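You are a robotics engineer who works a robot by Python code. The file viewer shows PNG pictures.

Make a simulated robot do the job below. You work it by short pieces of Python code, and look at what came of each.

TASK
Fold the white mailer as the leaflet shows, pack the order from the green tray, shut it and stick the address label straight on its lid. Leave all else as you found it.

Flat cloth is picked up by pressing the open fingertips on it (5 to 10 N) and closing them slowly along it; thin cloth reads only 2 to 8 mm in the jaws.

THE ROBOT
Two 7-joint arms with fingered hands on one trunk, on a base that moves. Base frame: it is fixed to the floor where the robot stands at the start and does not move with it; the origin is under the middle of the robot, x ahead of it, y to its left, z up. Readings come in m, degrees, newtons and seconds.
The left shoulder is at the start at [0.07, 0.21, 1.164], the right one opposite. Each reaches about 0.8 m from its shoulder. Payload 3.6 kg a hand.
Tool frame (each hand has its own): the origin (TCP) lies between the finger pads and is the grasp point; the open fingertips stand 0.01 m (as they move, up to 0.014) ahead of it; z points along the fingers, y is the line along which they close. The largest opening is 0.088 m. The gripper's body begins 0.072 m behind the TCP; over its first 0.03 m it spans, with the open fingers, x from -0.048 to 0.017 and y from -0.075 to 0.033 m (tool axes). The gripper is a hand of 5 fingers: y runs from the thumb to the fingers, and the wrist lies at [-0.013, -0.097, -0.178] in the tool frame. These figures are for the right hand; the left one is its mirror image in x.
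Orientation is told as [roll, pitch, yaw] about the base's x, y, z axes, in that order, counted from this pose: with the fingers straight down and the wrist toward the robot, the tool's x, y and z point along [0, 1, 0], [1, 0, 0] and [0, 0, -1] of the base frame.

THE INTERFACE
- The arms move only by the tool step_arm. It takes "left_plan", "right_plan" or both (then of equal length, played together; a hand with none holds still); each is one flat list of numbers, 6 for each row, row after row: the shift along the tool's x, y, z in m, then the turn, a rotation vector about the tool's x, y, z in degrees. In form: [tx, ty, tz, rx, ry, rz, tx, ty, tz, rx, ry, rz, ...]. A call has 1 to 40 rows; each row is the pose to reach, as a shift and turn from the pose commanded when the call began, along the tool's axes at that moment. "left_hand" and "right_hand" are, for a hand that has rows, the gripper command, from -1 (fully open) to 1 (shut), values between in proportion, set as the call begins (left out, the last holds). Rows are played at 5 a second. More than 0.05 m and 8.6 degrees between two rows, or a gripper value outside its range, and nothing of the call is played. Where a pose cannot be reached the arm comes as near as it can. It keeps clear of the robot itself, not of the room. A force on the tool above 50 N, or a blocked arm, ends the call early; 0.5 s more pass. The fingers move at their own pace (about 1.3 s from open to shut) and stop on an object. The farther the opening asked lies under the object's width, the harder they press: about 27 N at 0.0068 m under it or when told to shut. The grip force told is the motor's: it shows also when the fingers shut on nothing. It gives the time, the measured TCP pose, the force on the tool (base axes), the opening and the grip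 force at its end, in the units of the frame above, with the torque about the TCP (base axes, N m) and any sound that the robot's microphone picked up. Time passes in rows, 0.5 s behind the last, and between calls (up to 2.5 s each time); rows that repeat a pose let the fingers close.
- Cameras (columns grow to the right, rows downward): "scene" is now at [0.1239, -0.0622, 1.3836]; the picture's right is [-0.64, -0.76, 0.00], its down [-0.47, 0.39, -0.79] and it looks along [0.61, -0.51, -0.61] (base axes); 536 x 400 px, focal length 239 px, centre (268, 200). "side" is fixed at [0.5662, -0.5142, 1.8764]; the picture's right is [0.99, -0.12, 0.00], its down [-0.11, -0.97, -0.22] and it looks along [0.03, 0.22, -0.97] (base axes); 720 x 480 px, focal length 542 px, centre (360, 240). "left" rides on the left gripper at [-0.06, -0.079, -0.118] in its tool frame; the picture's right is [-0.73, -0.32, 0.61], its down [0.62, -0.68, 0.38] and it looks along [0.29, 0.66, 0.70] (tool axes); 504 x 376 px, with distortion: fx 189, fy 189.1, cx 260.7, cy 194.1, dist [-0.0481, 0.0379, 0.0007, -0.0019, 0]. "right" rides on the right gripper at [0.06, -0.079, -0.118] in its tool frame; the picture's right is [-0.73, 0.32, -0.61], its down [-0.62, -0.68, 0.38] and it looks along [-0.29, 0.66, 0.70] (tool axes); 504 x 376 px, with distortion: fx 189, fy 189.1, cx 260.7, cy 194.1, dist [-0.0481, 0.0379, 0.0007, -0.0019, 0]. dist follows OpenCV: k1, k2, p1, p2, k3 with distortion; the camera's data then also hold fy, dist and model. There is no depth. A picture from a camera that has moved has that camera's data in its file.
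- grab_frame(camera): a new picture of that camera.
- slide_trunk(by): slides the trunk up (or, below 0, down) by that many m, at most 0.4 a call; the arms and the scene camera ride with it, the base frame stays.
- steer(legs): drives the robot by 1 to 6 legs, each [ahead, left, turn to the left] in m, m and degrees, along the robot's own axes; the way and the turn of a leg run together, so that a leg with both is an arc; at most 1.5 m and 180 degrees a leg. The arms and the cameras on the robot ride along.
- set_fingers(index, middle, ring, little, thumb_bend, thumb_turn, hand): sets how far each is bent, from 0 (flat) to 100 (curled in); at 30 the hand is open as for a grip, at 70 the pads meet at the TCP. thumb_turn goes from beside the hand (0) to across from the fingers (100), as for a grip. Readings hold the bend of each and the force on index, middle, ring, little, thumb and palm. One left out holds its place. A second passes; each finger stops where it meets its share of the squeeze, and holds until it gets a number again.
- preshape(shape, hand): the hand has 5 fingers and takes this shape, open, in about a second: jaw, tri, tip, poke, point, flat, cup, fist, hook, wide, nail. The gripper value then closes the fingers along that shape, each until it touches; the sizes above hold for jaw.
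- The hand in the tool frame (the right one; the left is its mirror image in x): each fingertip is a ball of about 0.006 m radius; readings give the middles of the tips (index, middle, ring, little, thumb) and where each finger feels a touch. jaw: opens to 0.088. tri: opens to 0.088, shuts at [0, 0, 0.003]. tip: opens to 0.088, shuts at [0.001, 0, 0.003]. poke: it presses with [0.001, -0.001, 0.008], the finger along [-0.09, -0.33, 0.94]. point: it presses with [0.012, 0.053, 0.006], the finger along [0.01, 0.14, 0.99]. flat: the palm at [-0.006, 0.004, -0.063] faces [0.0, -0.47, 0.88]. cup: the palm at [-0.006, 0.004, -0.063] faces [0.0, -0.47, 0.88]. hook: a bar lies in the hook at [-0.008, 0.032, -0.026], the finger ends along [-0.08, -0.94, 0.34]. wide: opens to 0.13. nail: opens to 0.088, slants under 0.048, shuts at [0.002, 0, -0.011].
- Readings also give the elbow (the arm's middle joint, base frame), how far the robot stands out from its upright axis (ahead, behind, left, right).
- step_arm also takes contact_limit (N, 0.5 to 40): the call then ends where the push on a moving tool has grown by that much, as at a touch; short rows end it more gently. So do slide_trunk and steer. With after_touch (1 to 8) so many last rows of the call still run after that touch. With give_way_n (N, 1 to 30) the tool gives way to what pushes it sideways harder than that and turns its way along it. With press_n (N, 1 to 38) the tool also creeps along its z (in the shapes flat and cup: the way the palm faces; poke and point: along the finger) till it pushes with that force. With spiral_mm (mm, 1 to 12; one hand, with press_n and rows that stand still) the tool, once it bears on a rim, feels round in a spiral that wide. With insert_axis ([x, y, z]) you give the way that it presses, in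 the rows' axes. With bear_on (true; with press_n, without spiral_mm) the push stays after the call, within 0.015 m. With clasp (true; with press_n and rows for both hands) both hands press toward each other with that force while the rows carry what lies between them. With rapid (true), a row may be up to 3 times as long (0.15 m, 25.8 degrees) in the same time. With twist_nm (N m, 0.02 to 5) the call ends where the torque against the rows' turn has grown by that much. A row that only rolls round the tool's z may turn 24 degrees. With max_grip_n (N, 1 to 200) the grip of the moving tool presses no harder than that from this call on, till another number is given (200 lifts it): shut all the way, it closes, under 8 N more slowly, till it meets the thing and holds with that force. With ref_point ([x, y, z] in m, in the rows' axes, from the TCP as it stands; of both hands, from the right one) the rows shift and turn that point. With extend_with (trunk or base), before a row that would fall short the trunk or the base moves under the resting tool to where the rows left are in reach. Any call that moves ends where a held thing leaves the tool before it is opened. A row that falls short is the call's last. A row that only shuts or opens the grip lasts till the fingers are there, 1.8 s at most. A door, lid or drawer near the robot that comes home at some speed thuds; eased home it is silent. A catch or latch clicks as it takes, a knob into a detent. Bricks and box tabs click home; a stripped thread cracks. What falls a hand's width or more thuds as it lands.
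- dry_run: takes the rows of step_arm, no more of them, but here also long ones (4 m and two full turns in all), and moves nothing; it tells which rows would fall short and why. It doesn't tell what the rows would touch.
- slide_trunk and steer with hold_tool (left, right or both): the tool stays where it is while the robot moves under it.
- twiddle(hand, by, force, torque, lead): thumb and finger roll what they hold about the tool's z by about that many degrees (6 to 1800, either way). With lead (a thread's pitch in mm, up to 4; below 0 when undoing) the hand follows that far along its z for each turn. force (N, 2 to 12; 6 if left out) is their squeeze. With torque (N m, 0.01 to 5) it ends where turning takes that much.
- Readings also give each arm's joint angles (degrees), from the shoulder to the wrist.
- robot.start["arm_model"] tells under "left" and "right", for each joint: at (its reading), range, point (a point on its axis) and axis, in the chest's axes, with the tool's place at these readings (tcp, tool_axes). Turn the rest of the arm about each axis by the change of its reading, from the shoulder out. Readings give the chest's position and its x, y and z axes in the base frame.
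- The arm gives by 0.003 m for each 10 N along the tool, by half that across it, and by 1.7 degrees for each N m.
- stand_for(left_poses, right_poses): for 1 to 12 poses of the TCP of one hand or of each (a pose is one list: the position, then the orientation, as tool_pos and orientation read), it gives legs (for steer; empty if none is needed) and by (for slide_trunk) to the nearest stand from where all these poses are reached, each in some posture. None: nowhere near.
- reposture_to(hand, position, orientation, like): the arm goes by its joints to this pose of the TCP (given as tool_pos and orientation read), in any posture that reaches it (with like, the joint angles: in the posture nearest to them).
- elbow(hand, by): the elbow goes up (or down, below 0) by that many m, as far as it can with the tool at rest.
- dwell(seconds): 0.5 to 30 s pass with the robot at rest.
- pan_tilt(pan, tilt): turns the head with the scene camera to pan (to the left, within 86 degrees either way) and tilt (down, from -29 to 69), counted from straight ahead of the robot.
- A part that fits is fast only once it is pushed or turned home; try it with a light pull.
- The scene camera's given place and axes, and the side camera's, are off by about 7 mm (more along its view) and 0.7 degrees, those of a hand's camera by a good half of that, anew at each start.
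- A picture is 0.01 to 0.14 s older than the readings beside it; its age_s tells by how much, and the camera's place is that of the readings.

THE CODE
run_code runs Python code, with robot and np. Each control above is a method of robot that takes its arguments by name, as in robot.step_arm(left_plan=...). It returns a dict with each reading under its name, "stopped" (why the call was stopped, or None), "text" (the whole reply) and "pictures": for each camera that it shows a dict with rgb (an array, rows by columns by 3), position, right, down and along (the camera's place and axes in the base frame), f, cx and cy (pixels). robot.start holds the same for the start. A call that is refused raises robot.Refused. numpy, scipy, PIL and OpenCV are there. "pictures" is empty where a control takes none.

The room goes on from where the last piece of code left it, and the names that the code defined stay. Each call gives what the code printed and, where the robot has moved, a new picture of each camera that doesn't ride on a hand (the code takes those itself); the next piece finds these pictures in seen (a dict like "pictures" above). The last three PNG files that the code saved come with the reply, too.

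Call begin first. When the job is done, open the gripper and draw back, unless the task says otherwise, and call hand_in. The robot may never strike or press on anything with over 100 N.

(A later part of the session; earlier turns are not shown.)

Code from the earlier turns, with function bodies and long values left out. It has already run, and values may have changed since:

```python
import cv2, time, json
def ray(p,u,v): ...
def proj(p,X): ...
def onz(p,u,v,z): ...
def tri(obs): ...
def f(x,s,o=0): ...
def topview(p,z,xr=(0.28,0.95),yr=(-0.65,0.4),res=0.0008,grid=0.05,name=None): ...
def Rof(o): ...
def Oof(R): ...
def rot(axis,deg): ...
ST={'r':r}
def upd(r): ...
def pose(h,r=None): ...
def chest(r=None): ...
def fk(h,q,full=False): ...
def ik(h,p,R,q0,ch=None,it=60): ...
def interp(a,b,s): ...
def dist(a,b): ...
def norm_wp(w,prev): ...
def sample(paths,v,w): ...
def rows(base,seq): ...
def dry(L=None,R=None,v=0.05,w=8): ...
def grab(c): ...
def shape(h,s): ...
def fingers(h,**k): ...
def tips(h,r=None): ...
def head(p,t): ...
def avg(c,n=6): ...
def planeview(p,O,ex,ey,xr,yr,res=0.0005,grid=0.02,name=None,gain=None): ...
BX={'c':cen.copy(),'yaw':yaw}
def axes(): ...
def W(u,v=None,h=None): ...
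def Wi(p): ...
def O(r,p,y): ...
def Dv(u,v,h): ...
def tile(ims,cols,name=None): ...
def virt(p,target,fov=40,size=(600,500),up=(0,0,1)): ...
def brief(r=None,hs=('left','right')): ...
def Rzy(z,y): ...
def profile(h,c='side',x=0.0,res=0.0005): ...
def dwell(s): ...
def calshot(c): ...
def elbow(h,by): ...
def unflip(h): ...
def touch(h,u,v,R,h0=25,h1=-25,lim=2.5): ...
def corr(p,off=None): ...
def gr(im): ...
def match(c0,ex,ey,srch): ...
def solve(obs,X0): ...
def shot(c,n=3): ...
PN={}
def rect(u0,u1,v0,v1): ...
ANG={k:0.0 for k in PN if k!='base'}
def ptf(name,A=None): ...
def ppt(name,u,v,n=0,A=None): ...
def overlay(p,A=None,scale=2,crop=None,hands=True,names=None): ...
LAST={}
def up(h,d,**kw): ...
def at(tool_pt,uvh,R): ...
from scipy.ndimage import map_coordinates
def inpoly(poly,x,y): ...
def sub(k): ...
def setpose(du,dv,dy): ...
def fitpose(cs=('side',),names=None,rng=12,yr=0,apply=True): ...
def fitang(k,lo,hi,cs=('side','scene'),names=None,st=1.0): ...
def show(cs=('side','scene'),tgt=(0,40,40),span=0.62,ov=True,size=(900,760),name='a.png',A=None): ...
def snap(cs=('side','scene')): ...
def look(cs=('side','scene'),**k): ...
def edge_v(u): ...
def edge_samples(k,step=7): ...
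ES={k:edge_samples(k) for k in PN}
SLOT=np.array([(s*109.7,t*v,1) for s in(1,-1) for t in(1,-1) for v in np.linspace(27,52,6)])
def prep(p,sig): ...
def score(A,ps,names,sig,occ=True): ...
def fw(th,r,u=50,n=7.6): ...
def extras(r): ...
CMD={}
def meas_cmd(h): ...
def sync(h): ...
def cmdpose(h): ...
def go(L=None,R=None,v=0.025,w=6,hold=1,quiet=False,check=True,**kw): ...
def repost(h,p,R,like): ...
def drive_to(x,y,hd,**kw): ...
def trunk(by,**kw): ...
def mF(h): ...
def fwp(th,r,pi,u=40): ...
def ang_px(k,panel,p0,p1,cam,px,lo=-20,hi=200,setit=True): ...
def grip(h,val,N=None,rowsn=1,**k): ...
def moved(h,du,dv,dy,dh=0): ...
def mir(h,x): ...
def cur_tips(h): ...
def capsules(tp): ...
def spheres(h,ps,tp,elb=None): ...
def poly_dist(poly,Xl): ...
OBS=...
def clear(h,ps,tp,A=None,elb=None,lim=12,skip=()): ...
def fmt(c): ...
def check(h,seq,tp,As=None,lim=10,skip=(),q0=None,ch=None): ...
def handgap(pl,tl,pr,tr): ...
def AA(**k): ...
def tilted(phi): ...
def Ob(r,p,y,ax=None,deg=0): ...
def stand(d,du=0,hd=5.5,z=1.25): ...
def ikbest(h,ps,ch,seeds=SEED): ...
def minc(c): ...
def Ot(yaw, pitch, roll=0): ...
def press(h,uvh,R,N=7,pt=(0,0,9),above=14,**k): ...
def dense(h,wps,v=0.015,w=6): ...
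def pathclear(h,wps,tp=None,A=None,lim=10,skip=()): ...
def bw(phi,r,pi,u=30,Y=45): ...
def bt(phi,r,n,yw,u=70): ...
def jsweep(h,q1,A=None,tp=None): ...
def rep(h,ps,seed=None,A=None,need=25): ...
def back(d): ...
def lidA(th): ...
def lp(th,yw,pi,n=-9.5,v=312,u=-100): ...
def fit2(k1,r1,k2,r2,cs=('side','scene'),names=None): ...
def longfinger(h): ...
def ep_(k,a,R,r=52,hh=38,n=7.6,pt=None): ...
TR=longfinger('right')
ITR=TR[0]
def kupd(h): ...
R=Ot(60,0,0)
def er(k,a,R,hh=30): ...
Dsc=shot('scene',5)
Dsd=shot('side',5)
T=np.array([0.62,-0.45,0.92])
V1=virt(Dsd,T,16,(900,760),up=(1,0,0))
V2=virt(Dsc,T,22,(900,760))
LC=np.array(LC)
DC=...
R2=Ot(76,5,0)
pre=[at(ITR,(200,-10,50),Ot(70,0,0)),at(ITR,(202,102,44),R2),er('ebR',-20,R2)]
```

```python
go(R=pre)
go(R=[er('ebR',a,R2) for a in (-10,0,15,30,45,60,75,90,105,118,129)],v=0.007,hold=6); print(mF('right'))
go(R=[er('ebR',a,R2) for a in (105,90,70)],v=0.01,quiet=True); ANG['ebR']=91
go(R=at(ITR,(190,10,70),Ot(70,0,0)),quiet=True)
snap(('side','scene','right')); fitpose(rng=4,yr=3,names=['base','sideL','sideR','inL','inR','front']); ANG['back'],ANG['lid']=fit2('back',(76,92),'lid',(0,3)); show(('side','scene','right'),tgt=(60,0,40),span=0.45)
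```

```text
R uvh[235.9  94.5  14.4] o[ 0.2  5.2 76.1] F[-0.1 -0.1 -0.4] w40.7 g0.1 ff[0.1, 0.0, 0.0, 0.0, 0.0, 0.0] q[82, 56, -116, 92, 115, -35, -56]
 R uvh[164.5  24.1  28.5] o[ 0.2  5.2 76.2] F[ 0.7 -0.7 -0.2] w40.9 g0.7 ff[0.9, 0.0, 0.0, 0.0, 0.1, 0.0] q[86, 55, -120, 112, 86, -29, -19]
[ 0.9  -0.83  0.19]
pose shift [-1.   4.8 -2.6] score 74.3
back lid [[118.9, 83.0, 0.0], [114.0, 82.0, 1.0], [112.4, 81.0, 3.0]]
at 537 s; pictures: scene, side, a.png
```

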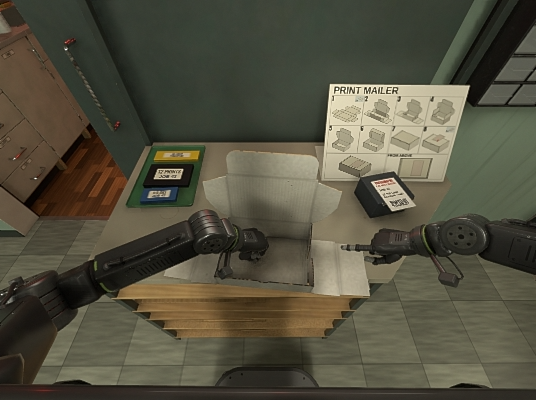

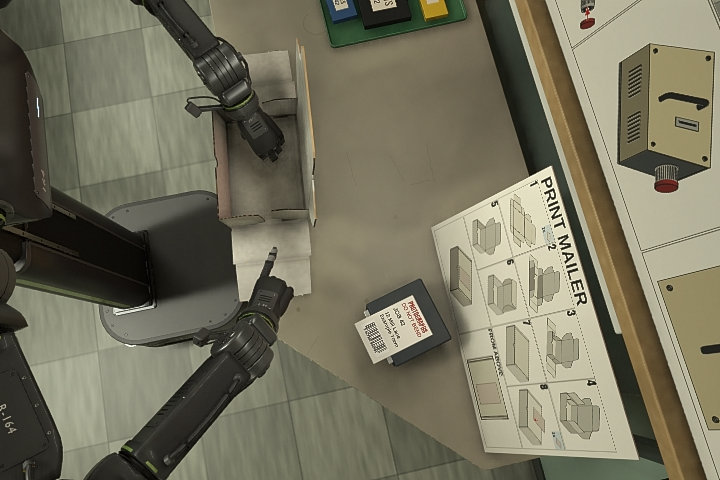

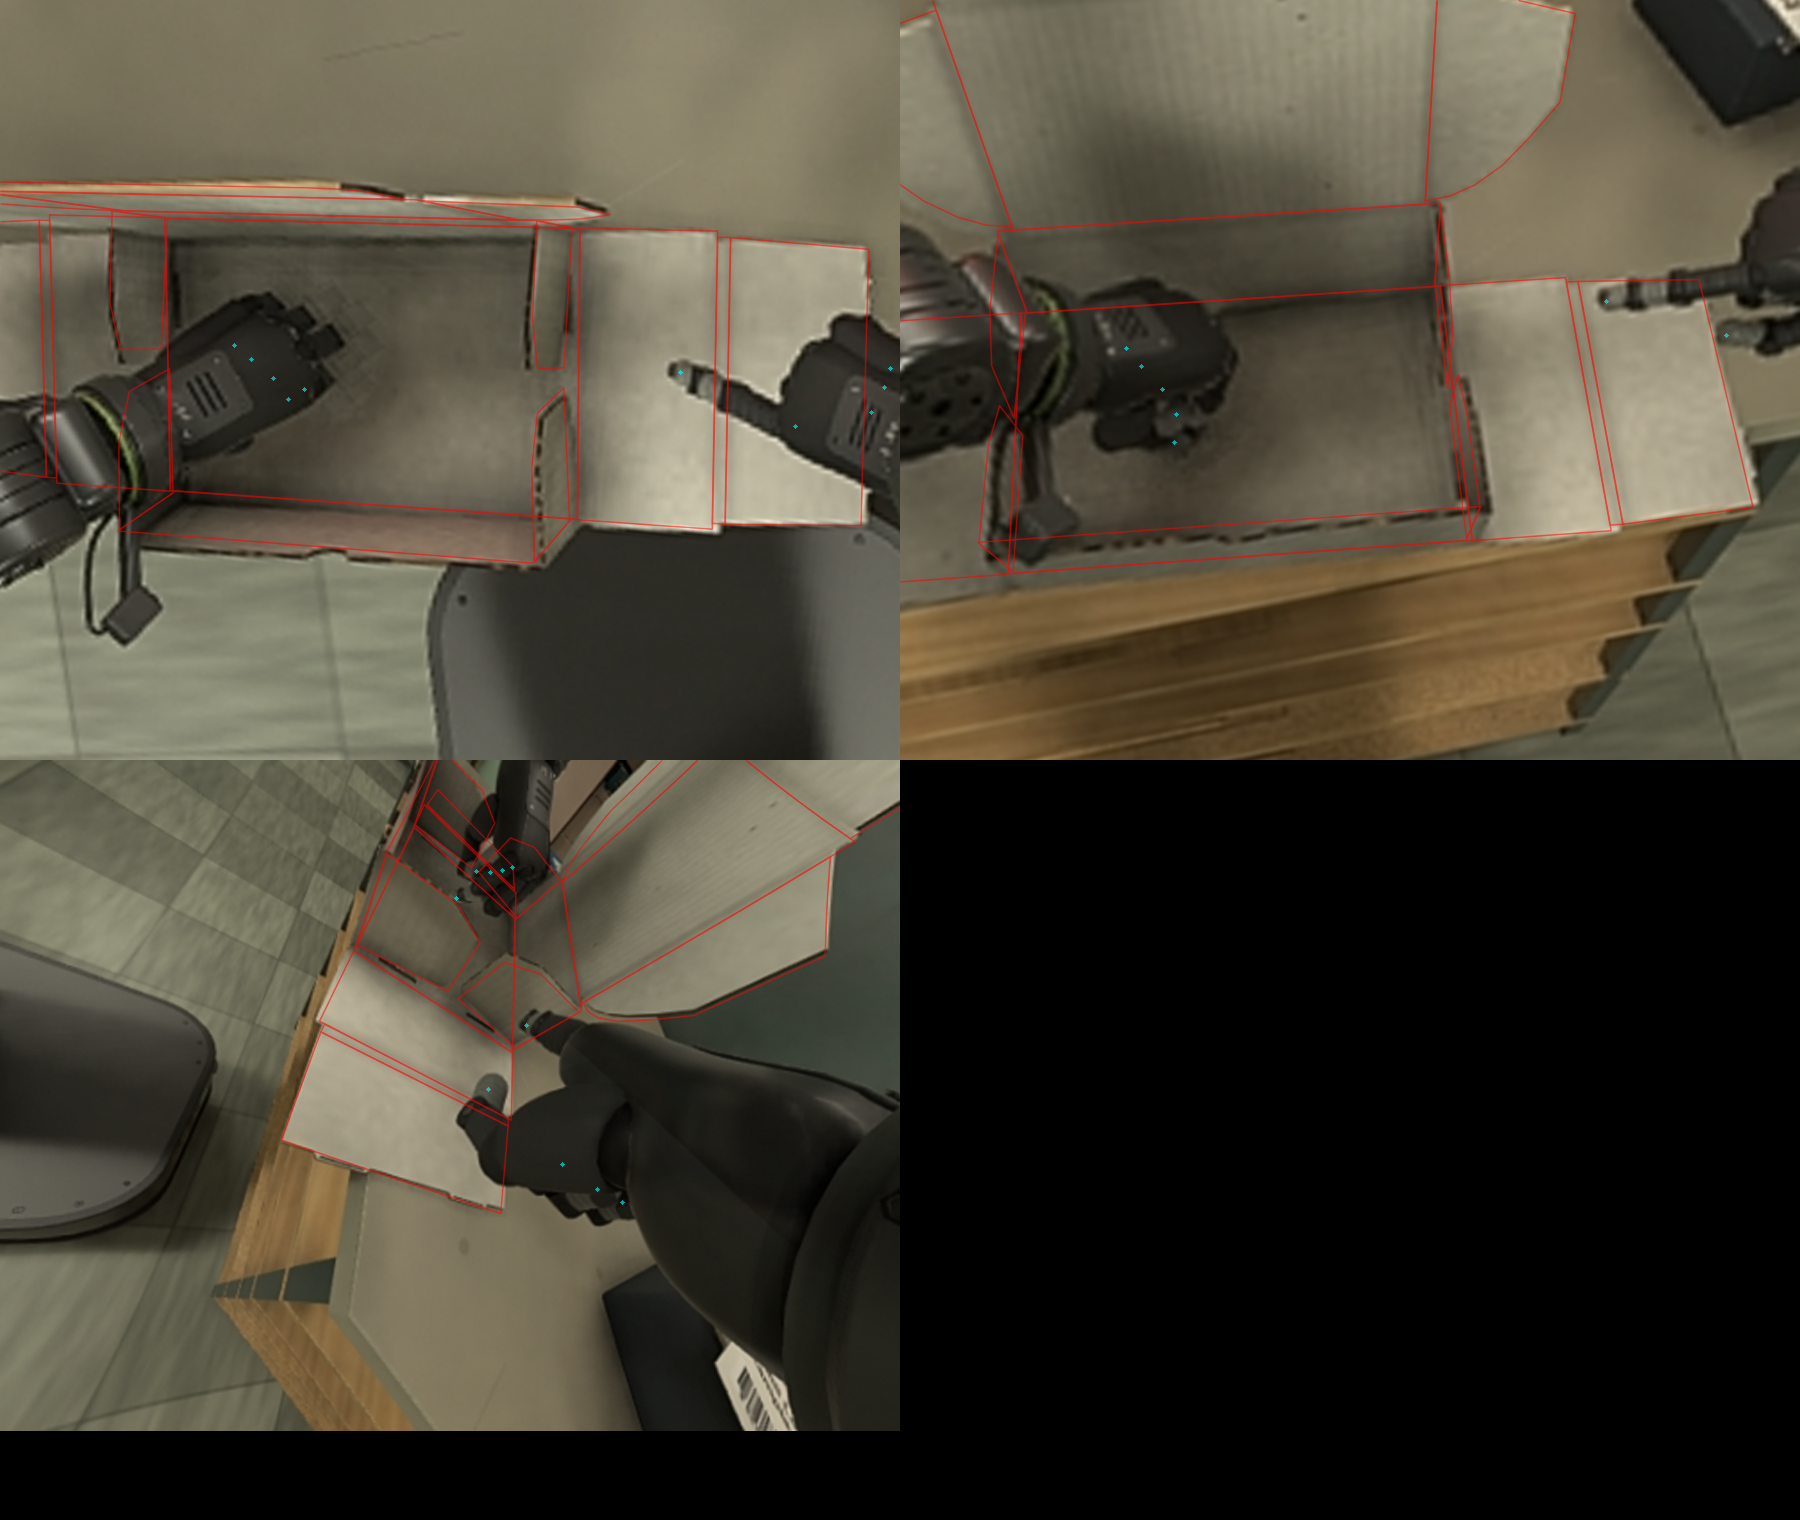

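```python
def prep(p,sig):
    key=('g3',sig)
    if key not in p:
        g0=p['rgb'].astype(np.float32)[...,2]; g=cv2.GaussianBlur(g0,(0,0),sig); lg=np.log(g+15)*100
        dark=cv2.erode(cv2.medianBlur(p['rgb'].mean(2).astype(np.uint8),5),np.ones((3,3)))>52
        p[key]=(lg,dark.astype(np.float32))
    return p[key]
def score(A,ps,names,sig,occ=True):
    TF={k:ptf(k,A) for k in PN}
    X=np.vstack([ES[k][0]@TF[k][0].T+TF[k][1] for k in names]); T=np.vstack([ES[k][1]@TF[k][0].T for k in names])
    hn=[n for k in names for n in ES[k][2]]; w=np.array([1 if not n else 0.3*(abs(A[n])>40) for n in hn]); free=np.array([not n for n in hn])
    if 'base' in names:
        X=np.vstack([X,SLOT@TF['base'][0].T+TF['base'][1]]); T=np.vstack([T,np.tile(TF['base'][0][:,1],(len(SLOT),1))]); w=np.r_[w,np.full(len(SLOT),1.5)]; free=np.r_[free,np.ones(len(SLOT),bool)]
    ax=axes(); Xw=BX['c']+X@ax.T/1000; Tw=T@ax.T*0.001; tot=0
    for p in ps:
        vis=np.ones(len(X),bool); o=Wi(p['position'])
        for k,(R,t) in TF.items():
            ol=R.T@(o-t); Xl=(X-t)@R; cr=(Xl[:,2]*ol[2]<0)&(np.abs(Xl[:,2])>2)
            if cr.any():
                s=Xl[cr,2]/(Xl[cr,2]-ol[2]); H=Xl[cr]+(ol-Xl[cr])*s[:,None]; idx=np.where(cr)[0]; vis[idx[inpoly(PN[k][3],H[:,0],H[:,1])]]=False
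        uv=proj(p,Xw); d=proj(p,Xw+Tw)-uv; ln=np.linalg.norm(d,axis=1); d/=ln[:,None]+1e-9; nn=np.stack([-d[:,1],d[:,0]],1)*(1.2+sig)
        vis&=(uv[:,0]>3)&(uv[:,1]>3)&(uv[:,0]<p['rgb'].shape[1]-4)&(uv[:,1]<p['rgb'].shape[0]-4)
        lg,dk=prep(p,sig); S=lambda im,q: map_coordinates(im,[q[:,1],q[:,0]],order=1)
        c,a_,b_=S(lg,uv),S(lg,uv+nn),S(lg,uv-nn)
        step=np.maximum(np.abs(a_-b_)-2*np.abs(c-(a_+b_)/2),0); ridge=np.maximum((a_+b_)/2-c,0)*free
        tot+=((0.6*np.tanh(step/25)+np.tanh(ridge/20))*w*vis*S(dk,uv)).sum()
    return tot
def fitall(keys,cs=('side','scene'),names=None,pose_=True,span=6,iters=3,verbose=True):
    ps=[LAST[c] for c in cs]; names=names or list(PN); x={k:ANG[k] for k in keys}
    if pose_: x.update(_u=0.,_v=0.,_y=0.)
    def f_(x,sig):
        A=dict(ANG); A.update({k:v for k,v in x.items() if k[0]!='_'})
        if pose_: A['_t']=(x['_u'],x['_v'],0); A['_R']=rot([0,0,1],x['_y']/2.5+1e-9)
        return score(A,ps,names,sig)
    for it in range(iters):
        sig=(1.3,0.7,0.7,0.7)[it]; sp=span/(1,2,4,4)[it]
        for k in (['_v','_y','_u'] if pose_ else [])+list(keys):
            c=[x[k]+d for d in np.linspace(-sp,sp,9)]; x[k]=c[int(np.argmax([f_({**x,k:v},sig) for v in c]))]
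    sc=f_(x,0.7)
    for k in keys: ANG[k]=round(float(x[k]),1)
    if pose_: setpose(x['_u'],x['_v'],x['_y']/2.5)
    if verbose: print('fit',{k:round(float(v/(2.5 if k=='_y' else 1)),1) for k,v in x.items()},round(sc))
setpose(1,-4.8,1.8)
t0=time.time(); fitall(['back','front','efL','efR','ebL','ebR'],cs=('side','scene','right')); print(time.time()-t0)
show(('side','scene','right'),tgt=(0,0,40),span=0.55)
```

```text
fit {'back': 81.5, 'front': 83.8, 'efL': 96.4, 'efR': 89.1, 'ebL': 90.5, 'ebR': 94.8, '_u': -0.8, '_v': -1.1, '_y': -0.6} 368
6.07696270942688
at 537 s; pictures: a.png
```

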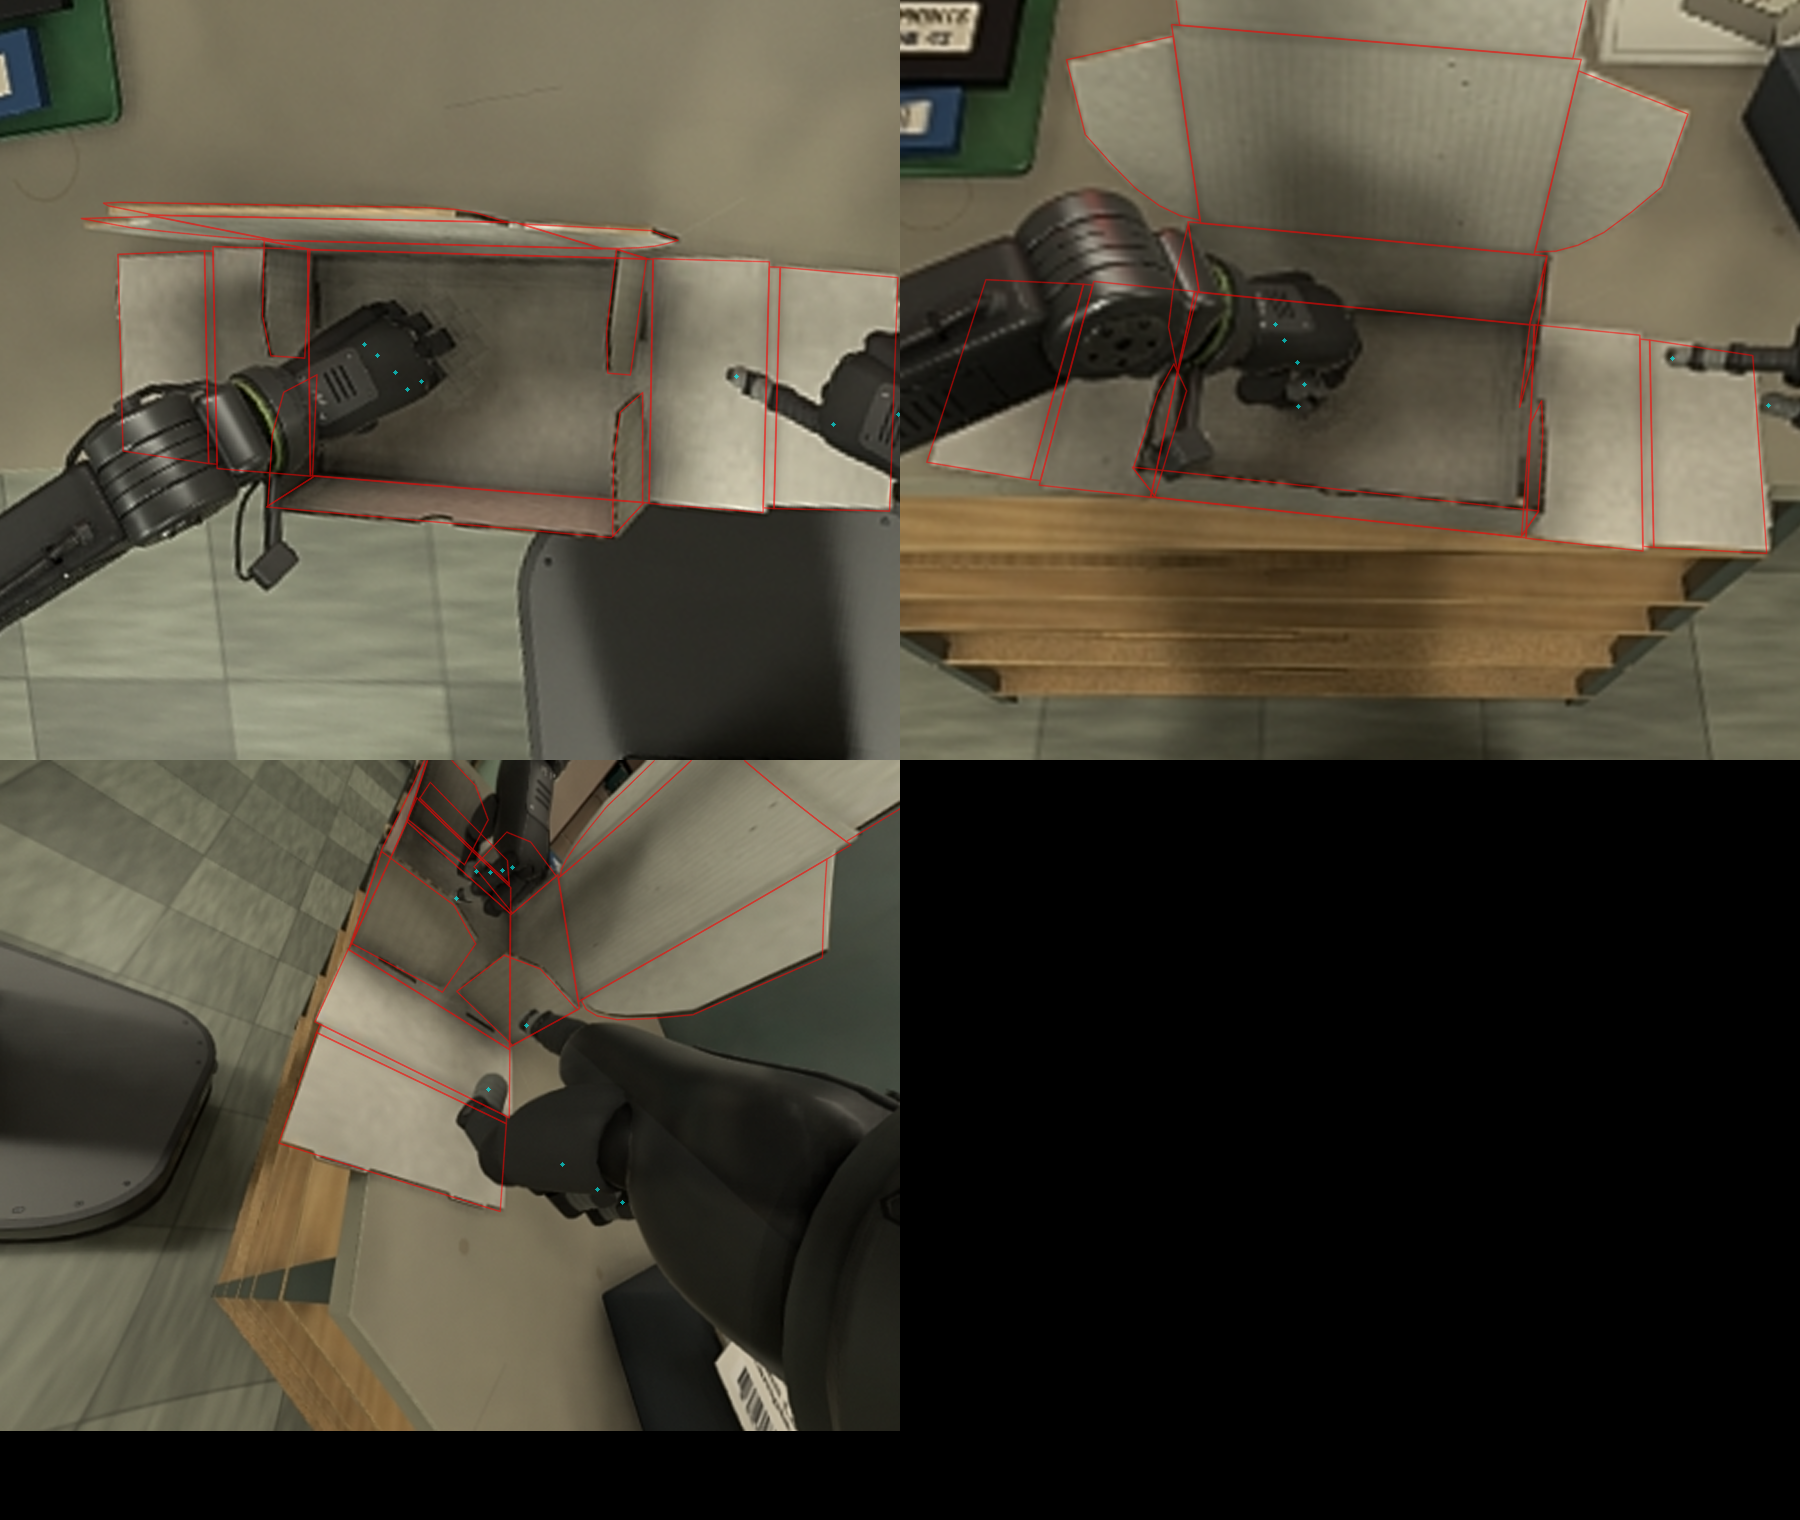

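```python
def SA(n,s,a,b=None): return AA(**{'side'+n:s,'rim'+n:a,'in'+n:a if b is None else b})
def sp(n,s,a,v,R,pt,r=48,nn=7.6):
    sg=1 if n=='R' else -1
    return at(pt,ppt('in'+n,sg*(192.5+r),v,-nn,SA(n,s,a)),R)
print(edge_v(240))
sq=[(0,0,-55,45,-30),(10,3,-55,45,-30),(25,6,-50,50,-28),(45,8,-35,55,-25),(70,7,-20,62,-20),(90,7,-10,68,-15),(90,20,-5,70,-8),(90,33,-5,70,0),(90,45,-5,70,5)]
P1=[sp('R',s,a,v,Ot(yw,pi,0),ITR) for s,a,v,yw,pi in sq]
check('right',P1,TR,[SA('R',s,a) for s,a,*_ in sq])
pre=[at(ITR,(230,-60,70),Ot(60,-10,0)),at(ITR,(245,-105,30),Ot(52,-22,0)),at(ITR,(245,-100,-20),Ot(45,-30,0)),at(ITR,(240,-55,-18),Ot(45,-30,0))]
pathclear('right',pre); dry(R=pre+P1)
print(handgap(pose('left'),cur_tips('left'),P1[-1],TR), fmt(clear('left',pose('left'),cur_tips('left'),SA('R',90,45),None,50,skip=('base','table'))))
```

```text
-25.13554914914952
  0 r ik 0mm m39 q[21, 78, -97, 105, 68, 41, -20] | index-inR:-6
  1 r ik 0mm m33 q[15, 82, -88, 111, 67, 38, -20] | index-inR:-2
  2 r ik 0mm m26 q[15, 88, -82, 118, 62, 29, -14] | index-inR:-0
  3 r ik 0mm m18 q[18, 92, -75, 126, 55, 16, -4] | index-inR:-0
  4 r ik 0mm m14 q[30, 88, -73, 130, 116, -6, -61] | index-inR:-0
  5 r ik 0mm m14 q[38, 80, -70, 130, 81, -21, -24] | index-inR:-0
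  6 r ik 0mm m13 q[42, 73, -69, 131, 72, -35, -12] | index-inR:-0
  7 r ik 0mm m13 q[46, 66, -70, 131, 65, -48, -3] | index-inR:-0
  8 r ik 0mm m15 q[50, 61, -75, 129, 62, -54, 2] | index-inR:-0 thumb-inR:9 thumb-rimR:9
 path right index-inR:0
dry: every row is in reach
right fingertips at the last pose, as now bent (base frame): [[0.411, -0.173, 0.941], [0.398, -0.262, 0.973], [0.41, -0.268, 0.978], [0.419, -0.271, 0.981], [0.388, -0.226, 0.945]]
(50, 'palm', 'index') thumb-efL:29 palm-back:33 palm-lid:33 palm-inR:34 little-back:36 little-lid:36 wrist-efL:37 index-inR:37 thumb-front:39 ring-back:42 middle-inR:43 cam-front:45 ring-lid:47 thumb-ebL:47 wrist-ebL:49 palm-ebL:49 palm-efL:50 middle-back:50
at 537 s; pictures: scene, side
```

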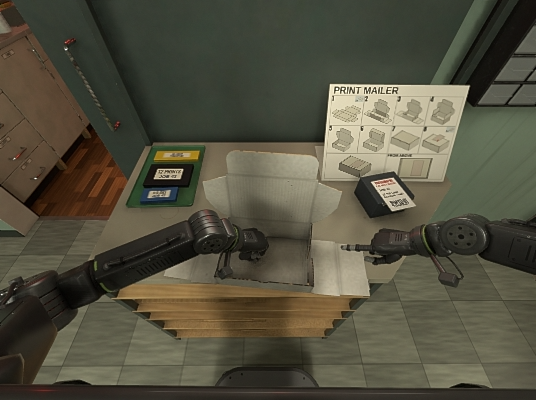

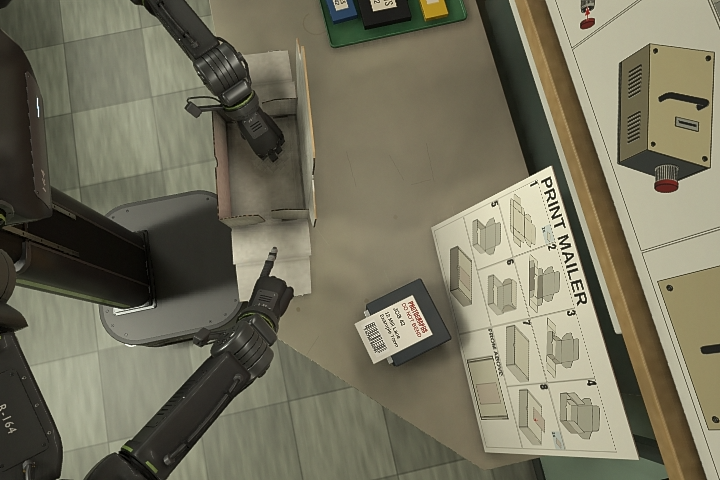

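```python
pre[-2]=at(ITR,(245,-100,-26),Ot(45,-30,0)); pre[-1]=at(ITR,(240,-55,-26),Ot(45,-30,0))
go(R=pre)
go(R=P1[:4],v=0.008,hold=5); print(mF('right'),mF('left'))
look(tgt=(80,0,40),span=0.45,A=SA('R',45,8),name='b.png')
go(R=P1[4:6],v=0.008,hold=5); print(mF('right'),mF('left'))
look(('side','scene','right'),tgt=(80,0,40),span=0.45,A=SA('R',90,7))
```

```text
R uvh[289.3 -91.  -78.8] o[  0.2 -30.1  44.8] F[-0.5  0.2  0.4] w43.4 g0.0 ff[0.1, 0.1, 0.0, 0.0, 0.0, 0.1] q[-39, 18, 19, 102, 104, -50, -98]
 R uvh[256.8 -66.4  45.9] o[  0.1 -25.2  54.8] F[1.1 0.4 0. ] w38.8 g0.8 ff[0.8, 0.0, 0.1, 0.0, 0.0, 0.0] q[-41, 36, 19, 127, 91, -48, -63]
[ 1.01 -0.23 -0.38] [-0.56  0.09  4.99]
 R uvh[180.7 -29.2  90.7] o[ -0.1 -15.   68. ] F[ 1.2 -0.9 -0.6] w38.7 g0.5 ff[0.7, 0.1, 0.0, 0.0, 0.0, 0.1] q[-13, 47, -3, 132, 74, -60, -35]
[ 0.5   0.24 -0.09] [-0.78 -0.14  4.64]
at 552 s; pictures: scene, side, b.png, a.png
```

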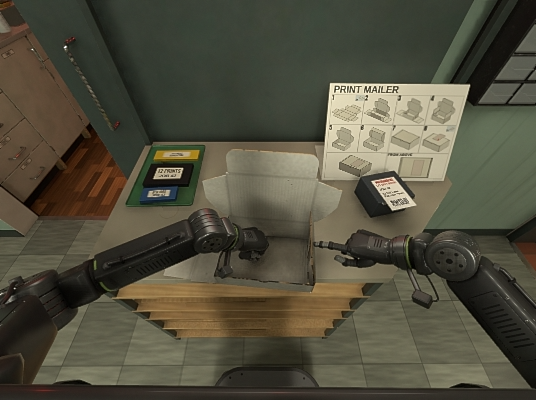

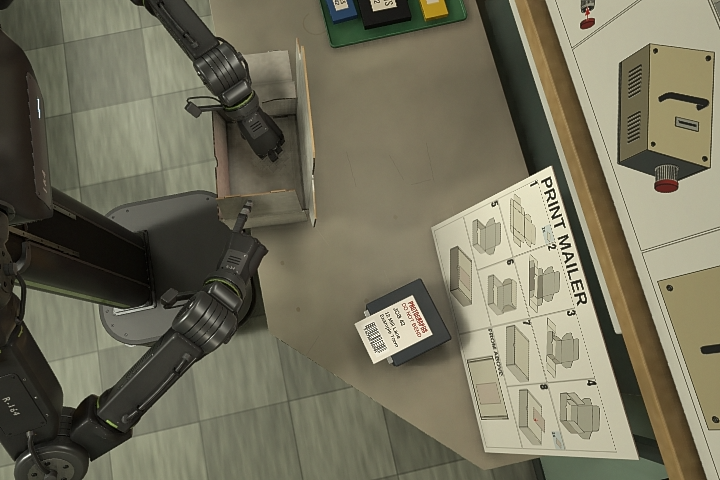

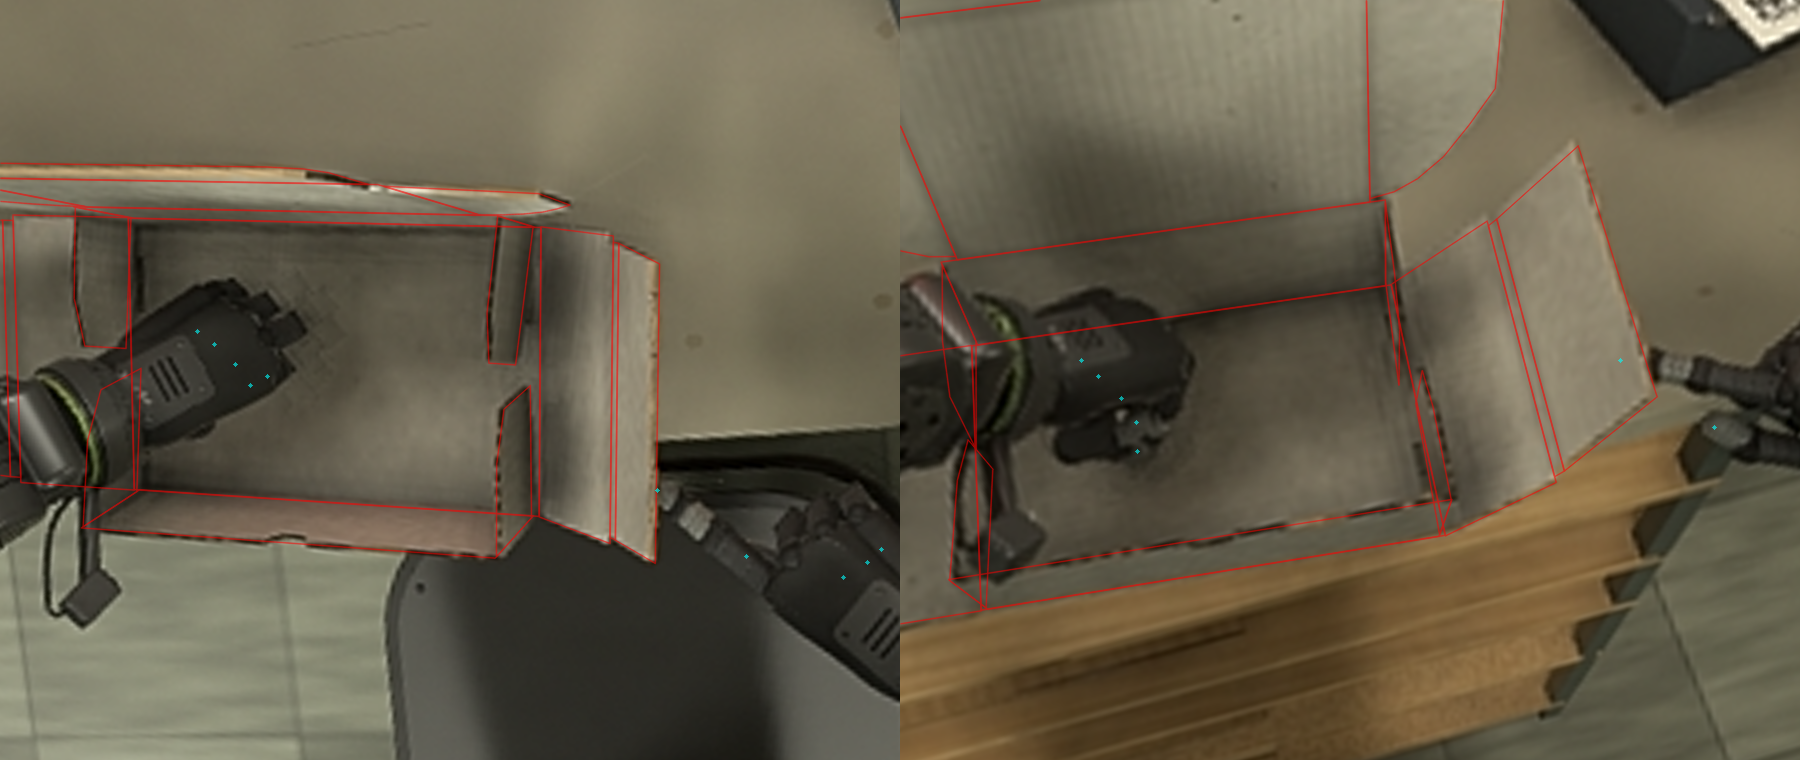

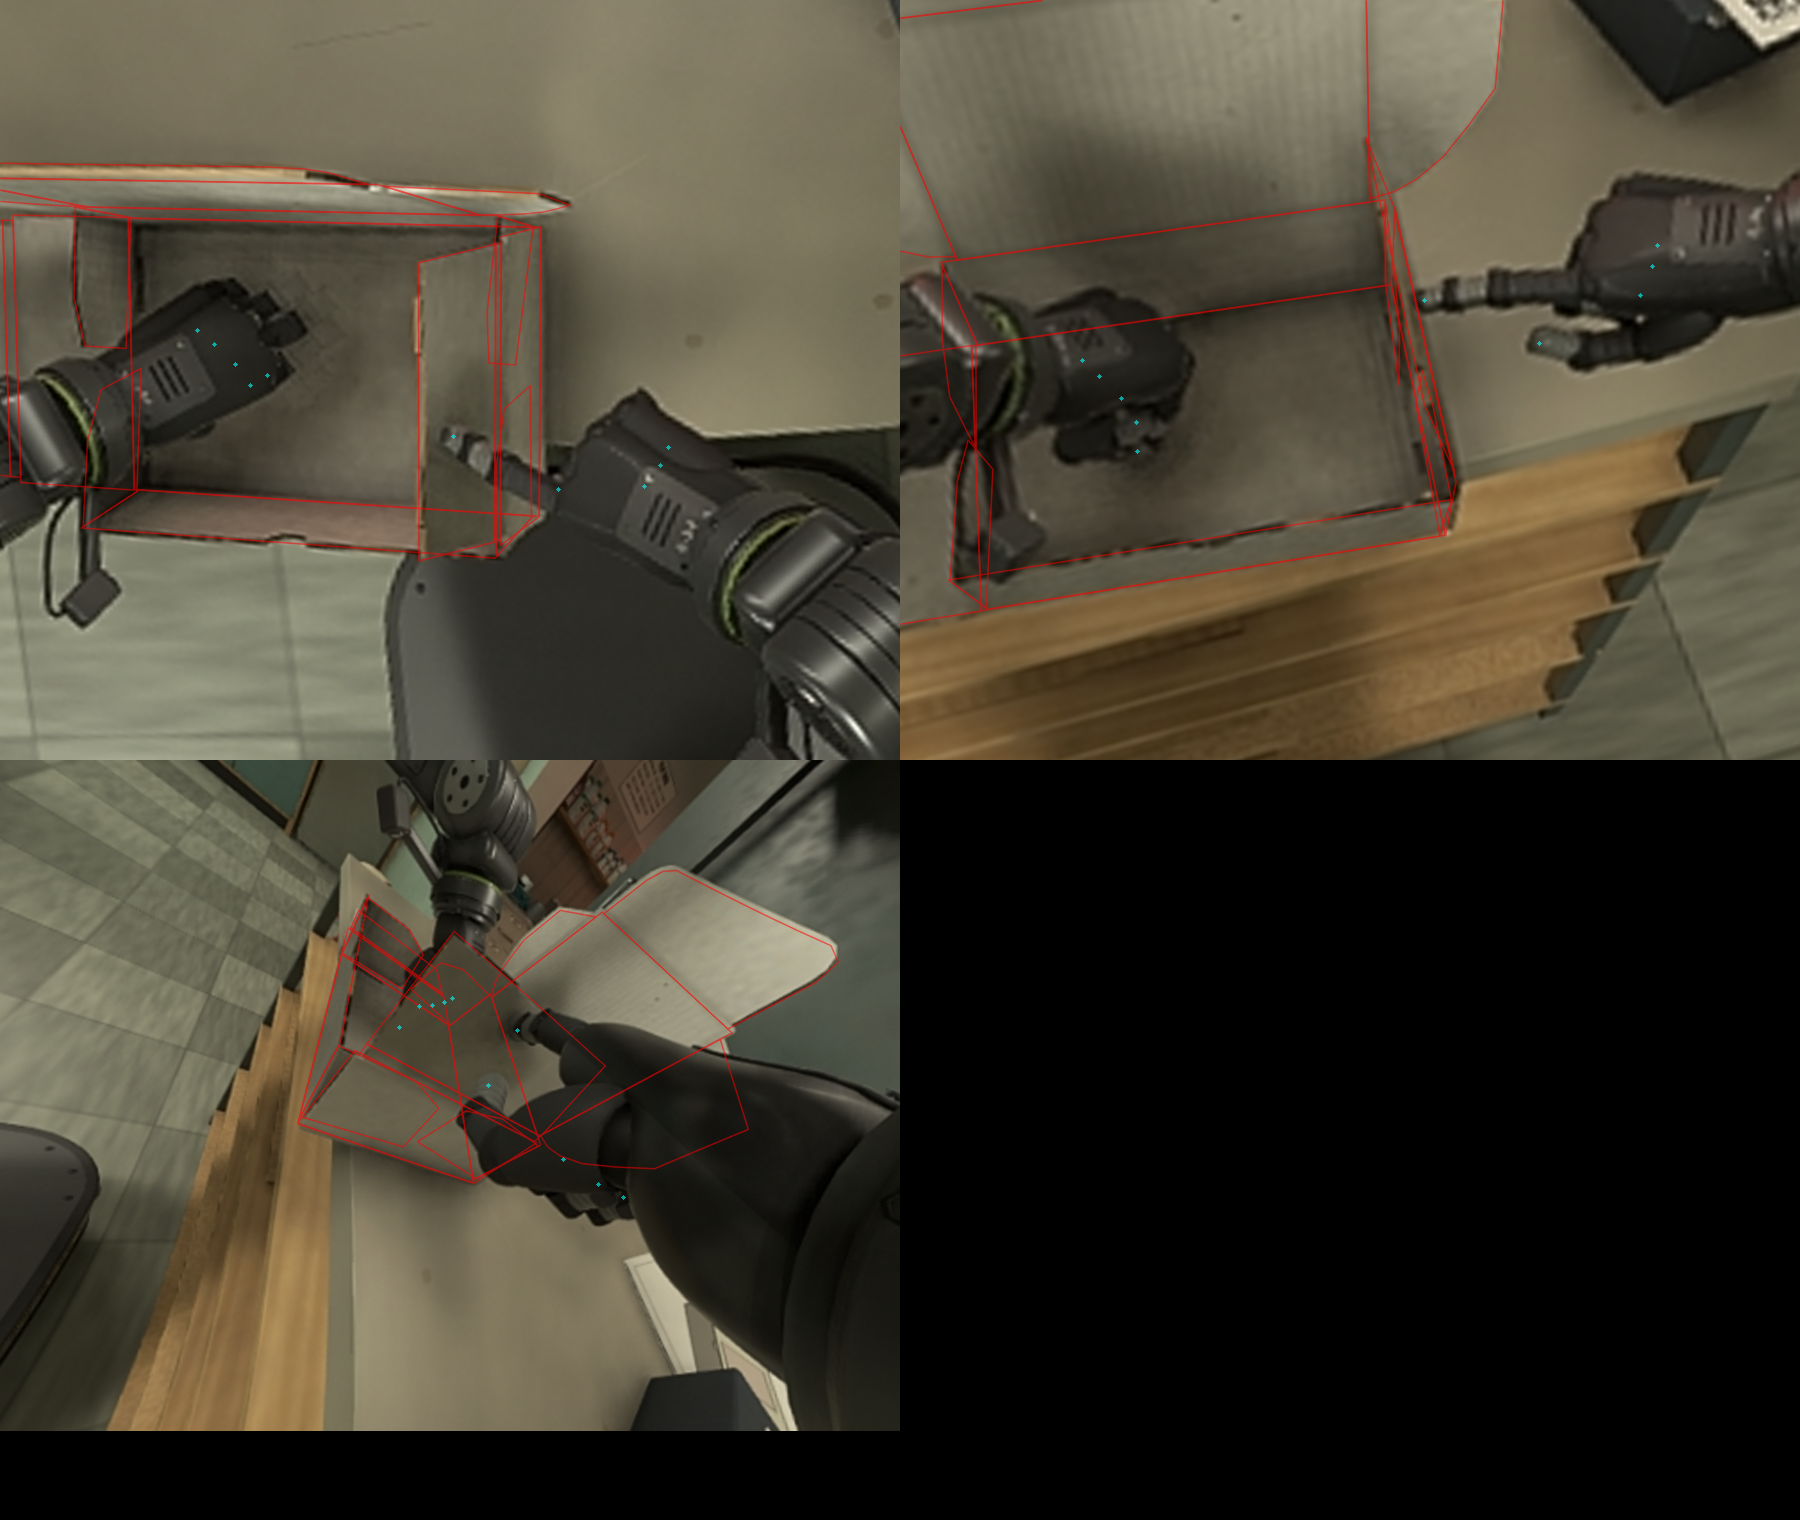

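```python
def repress(h,N):
    for i in range(5):
        dwell(0.5); F=mF(h)[2]
        if abs(F-N)<0.15*N: break
        p,R=cmdpose(h); d=-np.clip((N-F)*0.35,-3,3)/1000
        upd(robot.step_arm(**{h+'_plan':rows((p,R),[(p+[0,0,d],R)]*2)})); CMD[h][0]=p+[0,0,d]
    print('  press',h,mF(h))
repress('left',14)
for k in (6,7,8):
    go(R=P1[k],v=0.005,hold=6,quiet=True); print(sq[k][:2],mF('right'),ST['r']['right_finger forces'][0],mF('left'))
look(('side','scene','right','left'),tgt=(80,0,40),span=0.4,A=SA('R',90,45))
```

```text
press left [ 2.04  2.45 11.91]
(90, 20) [1.45 0.22 0.73] 1.8 [ 1.12  1.22 11.91]
(90, 33) [ 1.01 -0.18  1.37] 1.4 [ 1.13  1.26 11.97]
(90, 45) [0.91 0.26 1.5 ] 1.3 [ 1.2   1.33 12.03]
at 563 s; pictures: scene, side, a.png
```

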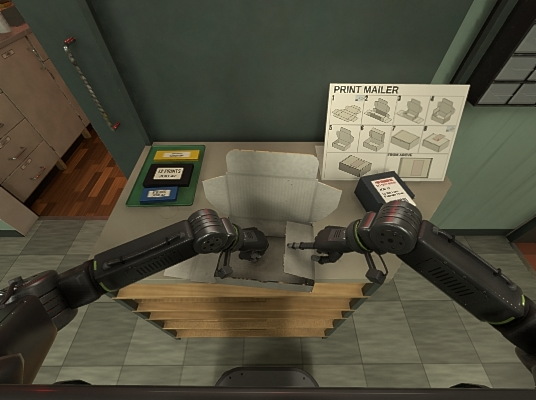

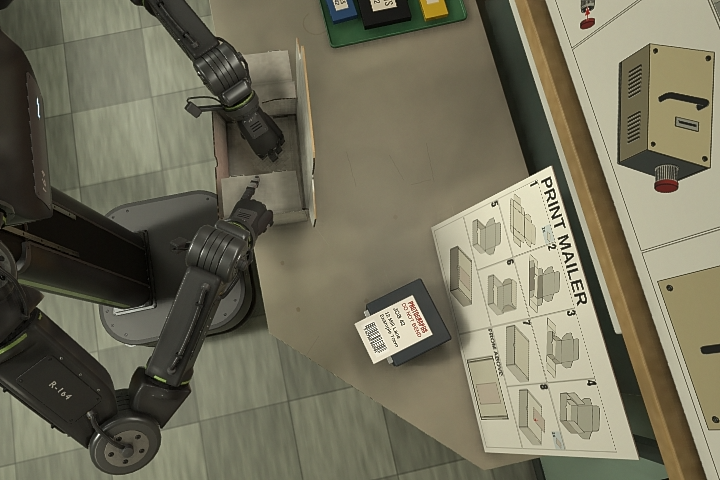

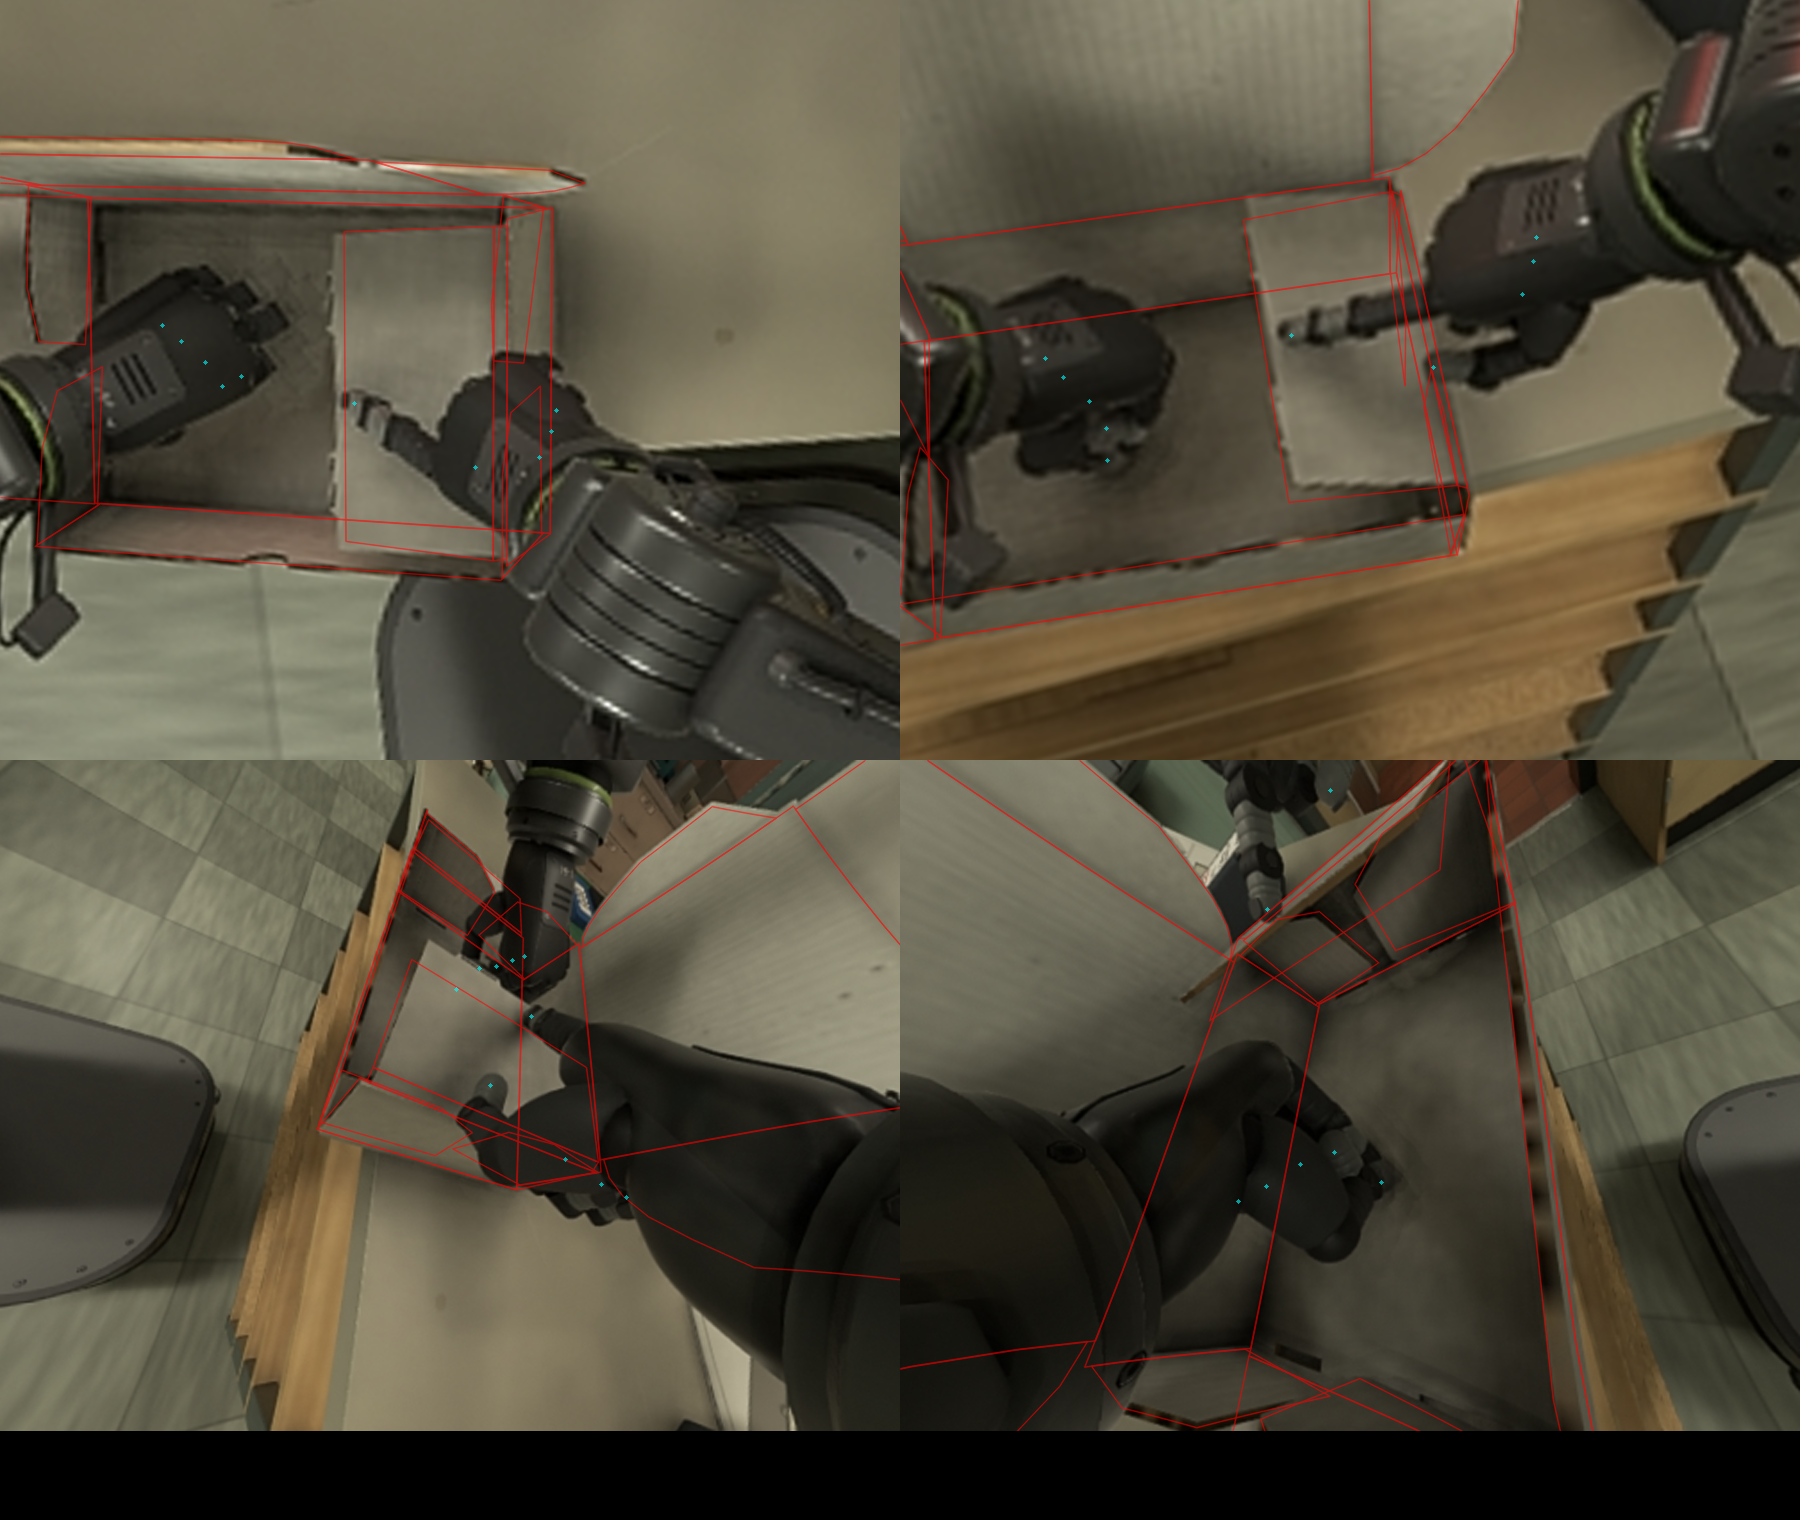

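```python
go(R=[sp('R',90,52,-5,Ot(70,12,0),ITR),sp('R',90,58,-5,Ot(70,18,0),ITR)],v=0.005,hold=6); print(mF('right'),ST['r']['right_finger forces'])
look(('side','left'),tgt=(80,0,40),span=0.4,A=SA('R',90,54),name='b.png')
go(R=[sp('R',90,45,-5,Ot(70,5,0),ITR),sp('R',82,32,-5,Ot(70,0,0),ITR),sp('R',70,22,-5,Ot(70,-5,0),ITR),sp('R',58,15,-5,Ot(70,-5,0),ITR)],v=0.008,hold=3)
snap(('side','scene','right','left')); ANG.update(sideR=68,rimR=35,inR=35)
fitall(['sideR','rimR','inR'],cs=('side','scene','right','left'),names=['sideR','inR'],pose_=False,span=16,iters=4)
show(('side','scene','right','left'),tgt=(80,0,40),span=0.4)
```

```text
R uvh[141.8 -22.8  70.7] o[-0.2 17.7 69.8] F[-0.9  1.8  2.3] w43.7 g0.1 ff[1.5, 0.0, 0.0, 0.0, 0.1, 0.1] q[39, 49, -58, 126, 59, -81, 1]
[-0.78  0.11  1.56] [1.5, 0.0, 0.0, 0.0, 0.1, 0.1]
 R uvh[238.6 -22.5  91.1] o[ 0.1 -5.1 70.1] F[ 0.1 -0.2  0.5] w41.4 g0.0 ff[0.0, 0.0, 0.1, 0.0, 0.0, 0.1] q[26, 84, -52, 128, 92, -35, -34]
fit {'sideR': 68.0, 'rimR': 31.0, 'inR': 35.0} 52
at 570 s; pictures: scene, side, b.png, a.png
```

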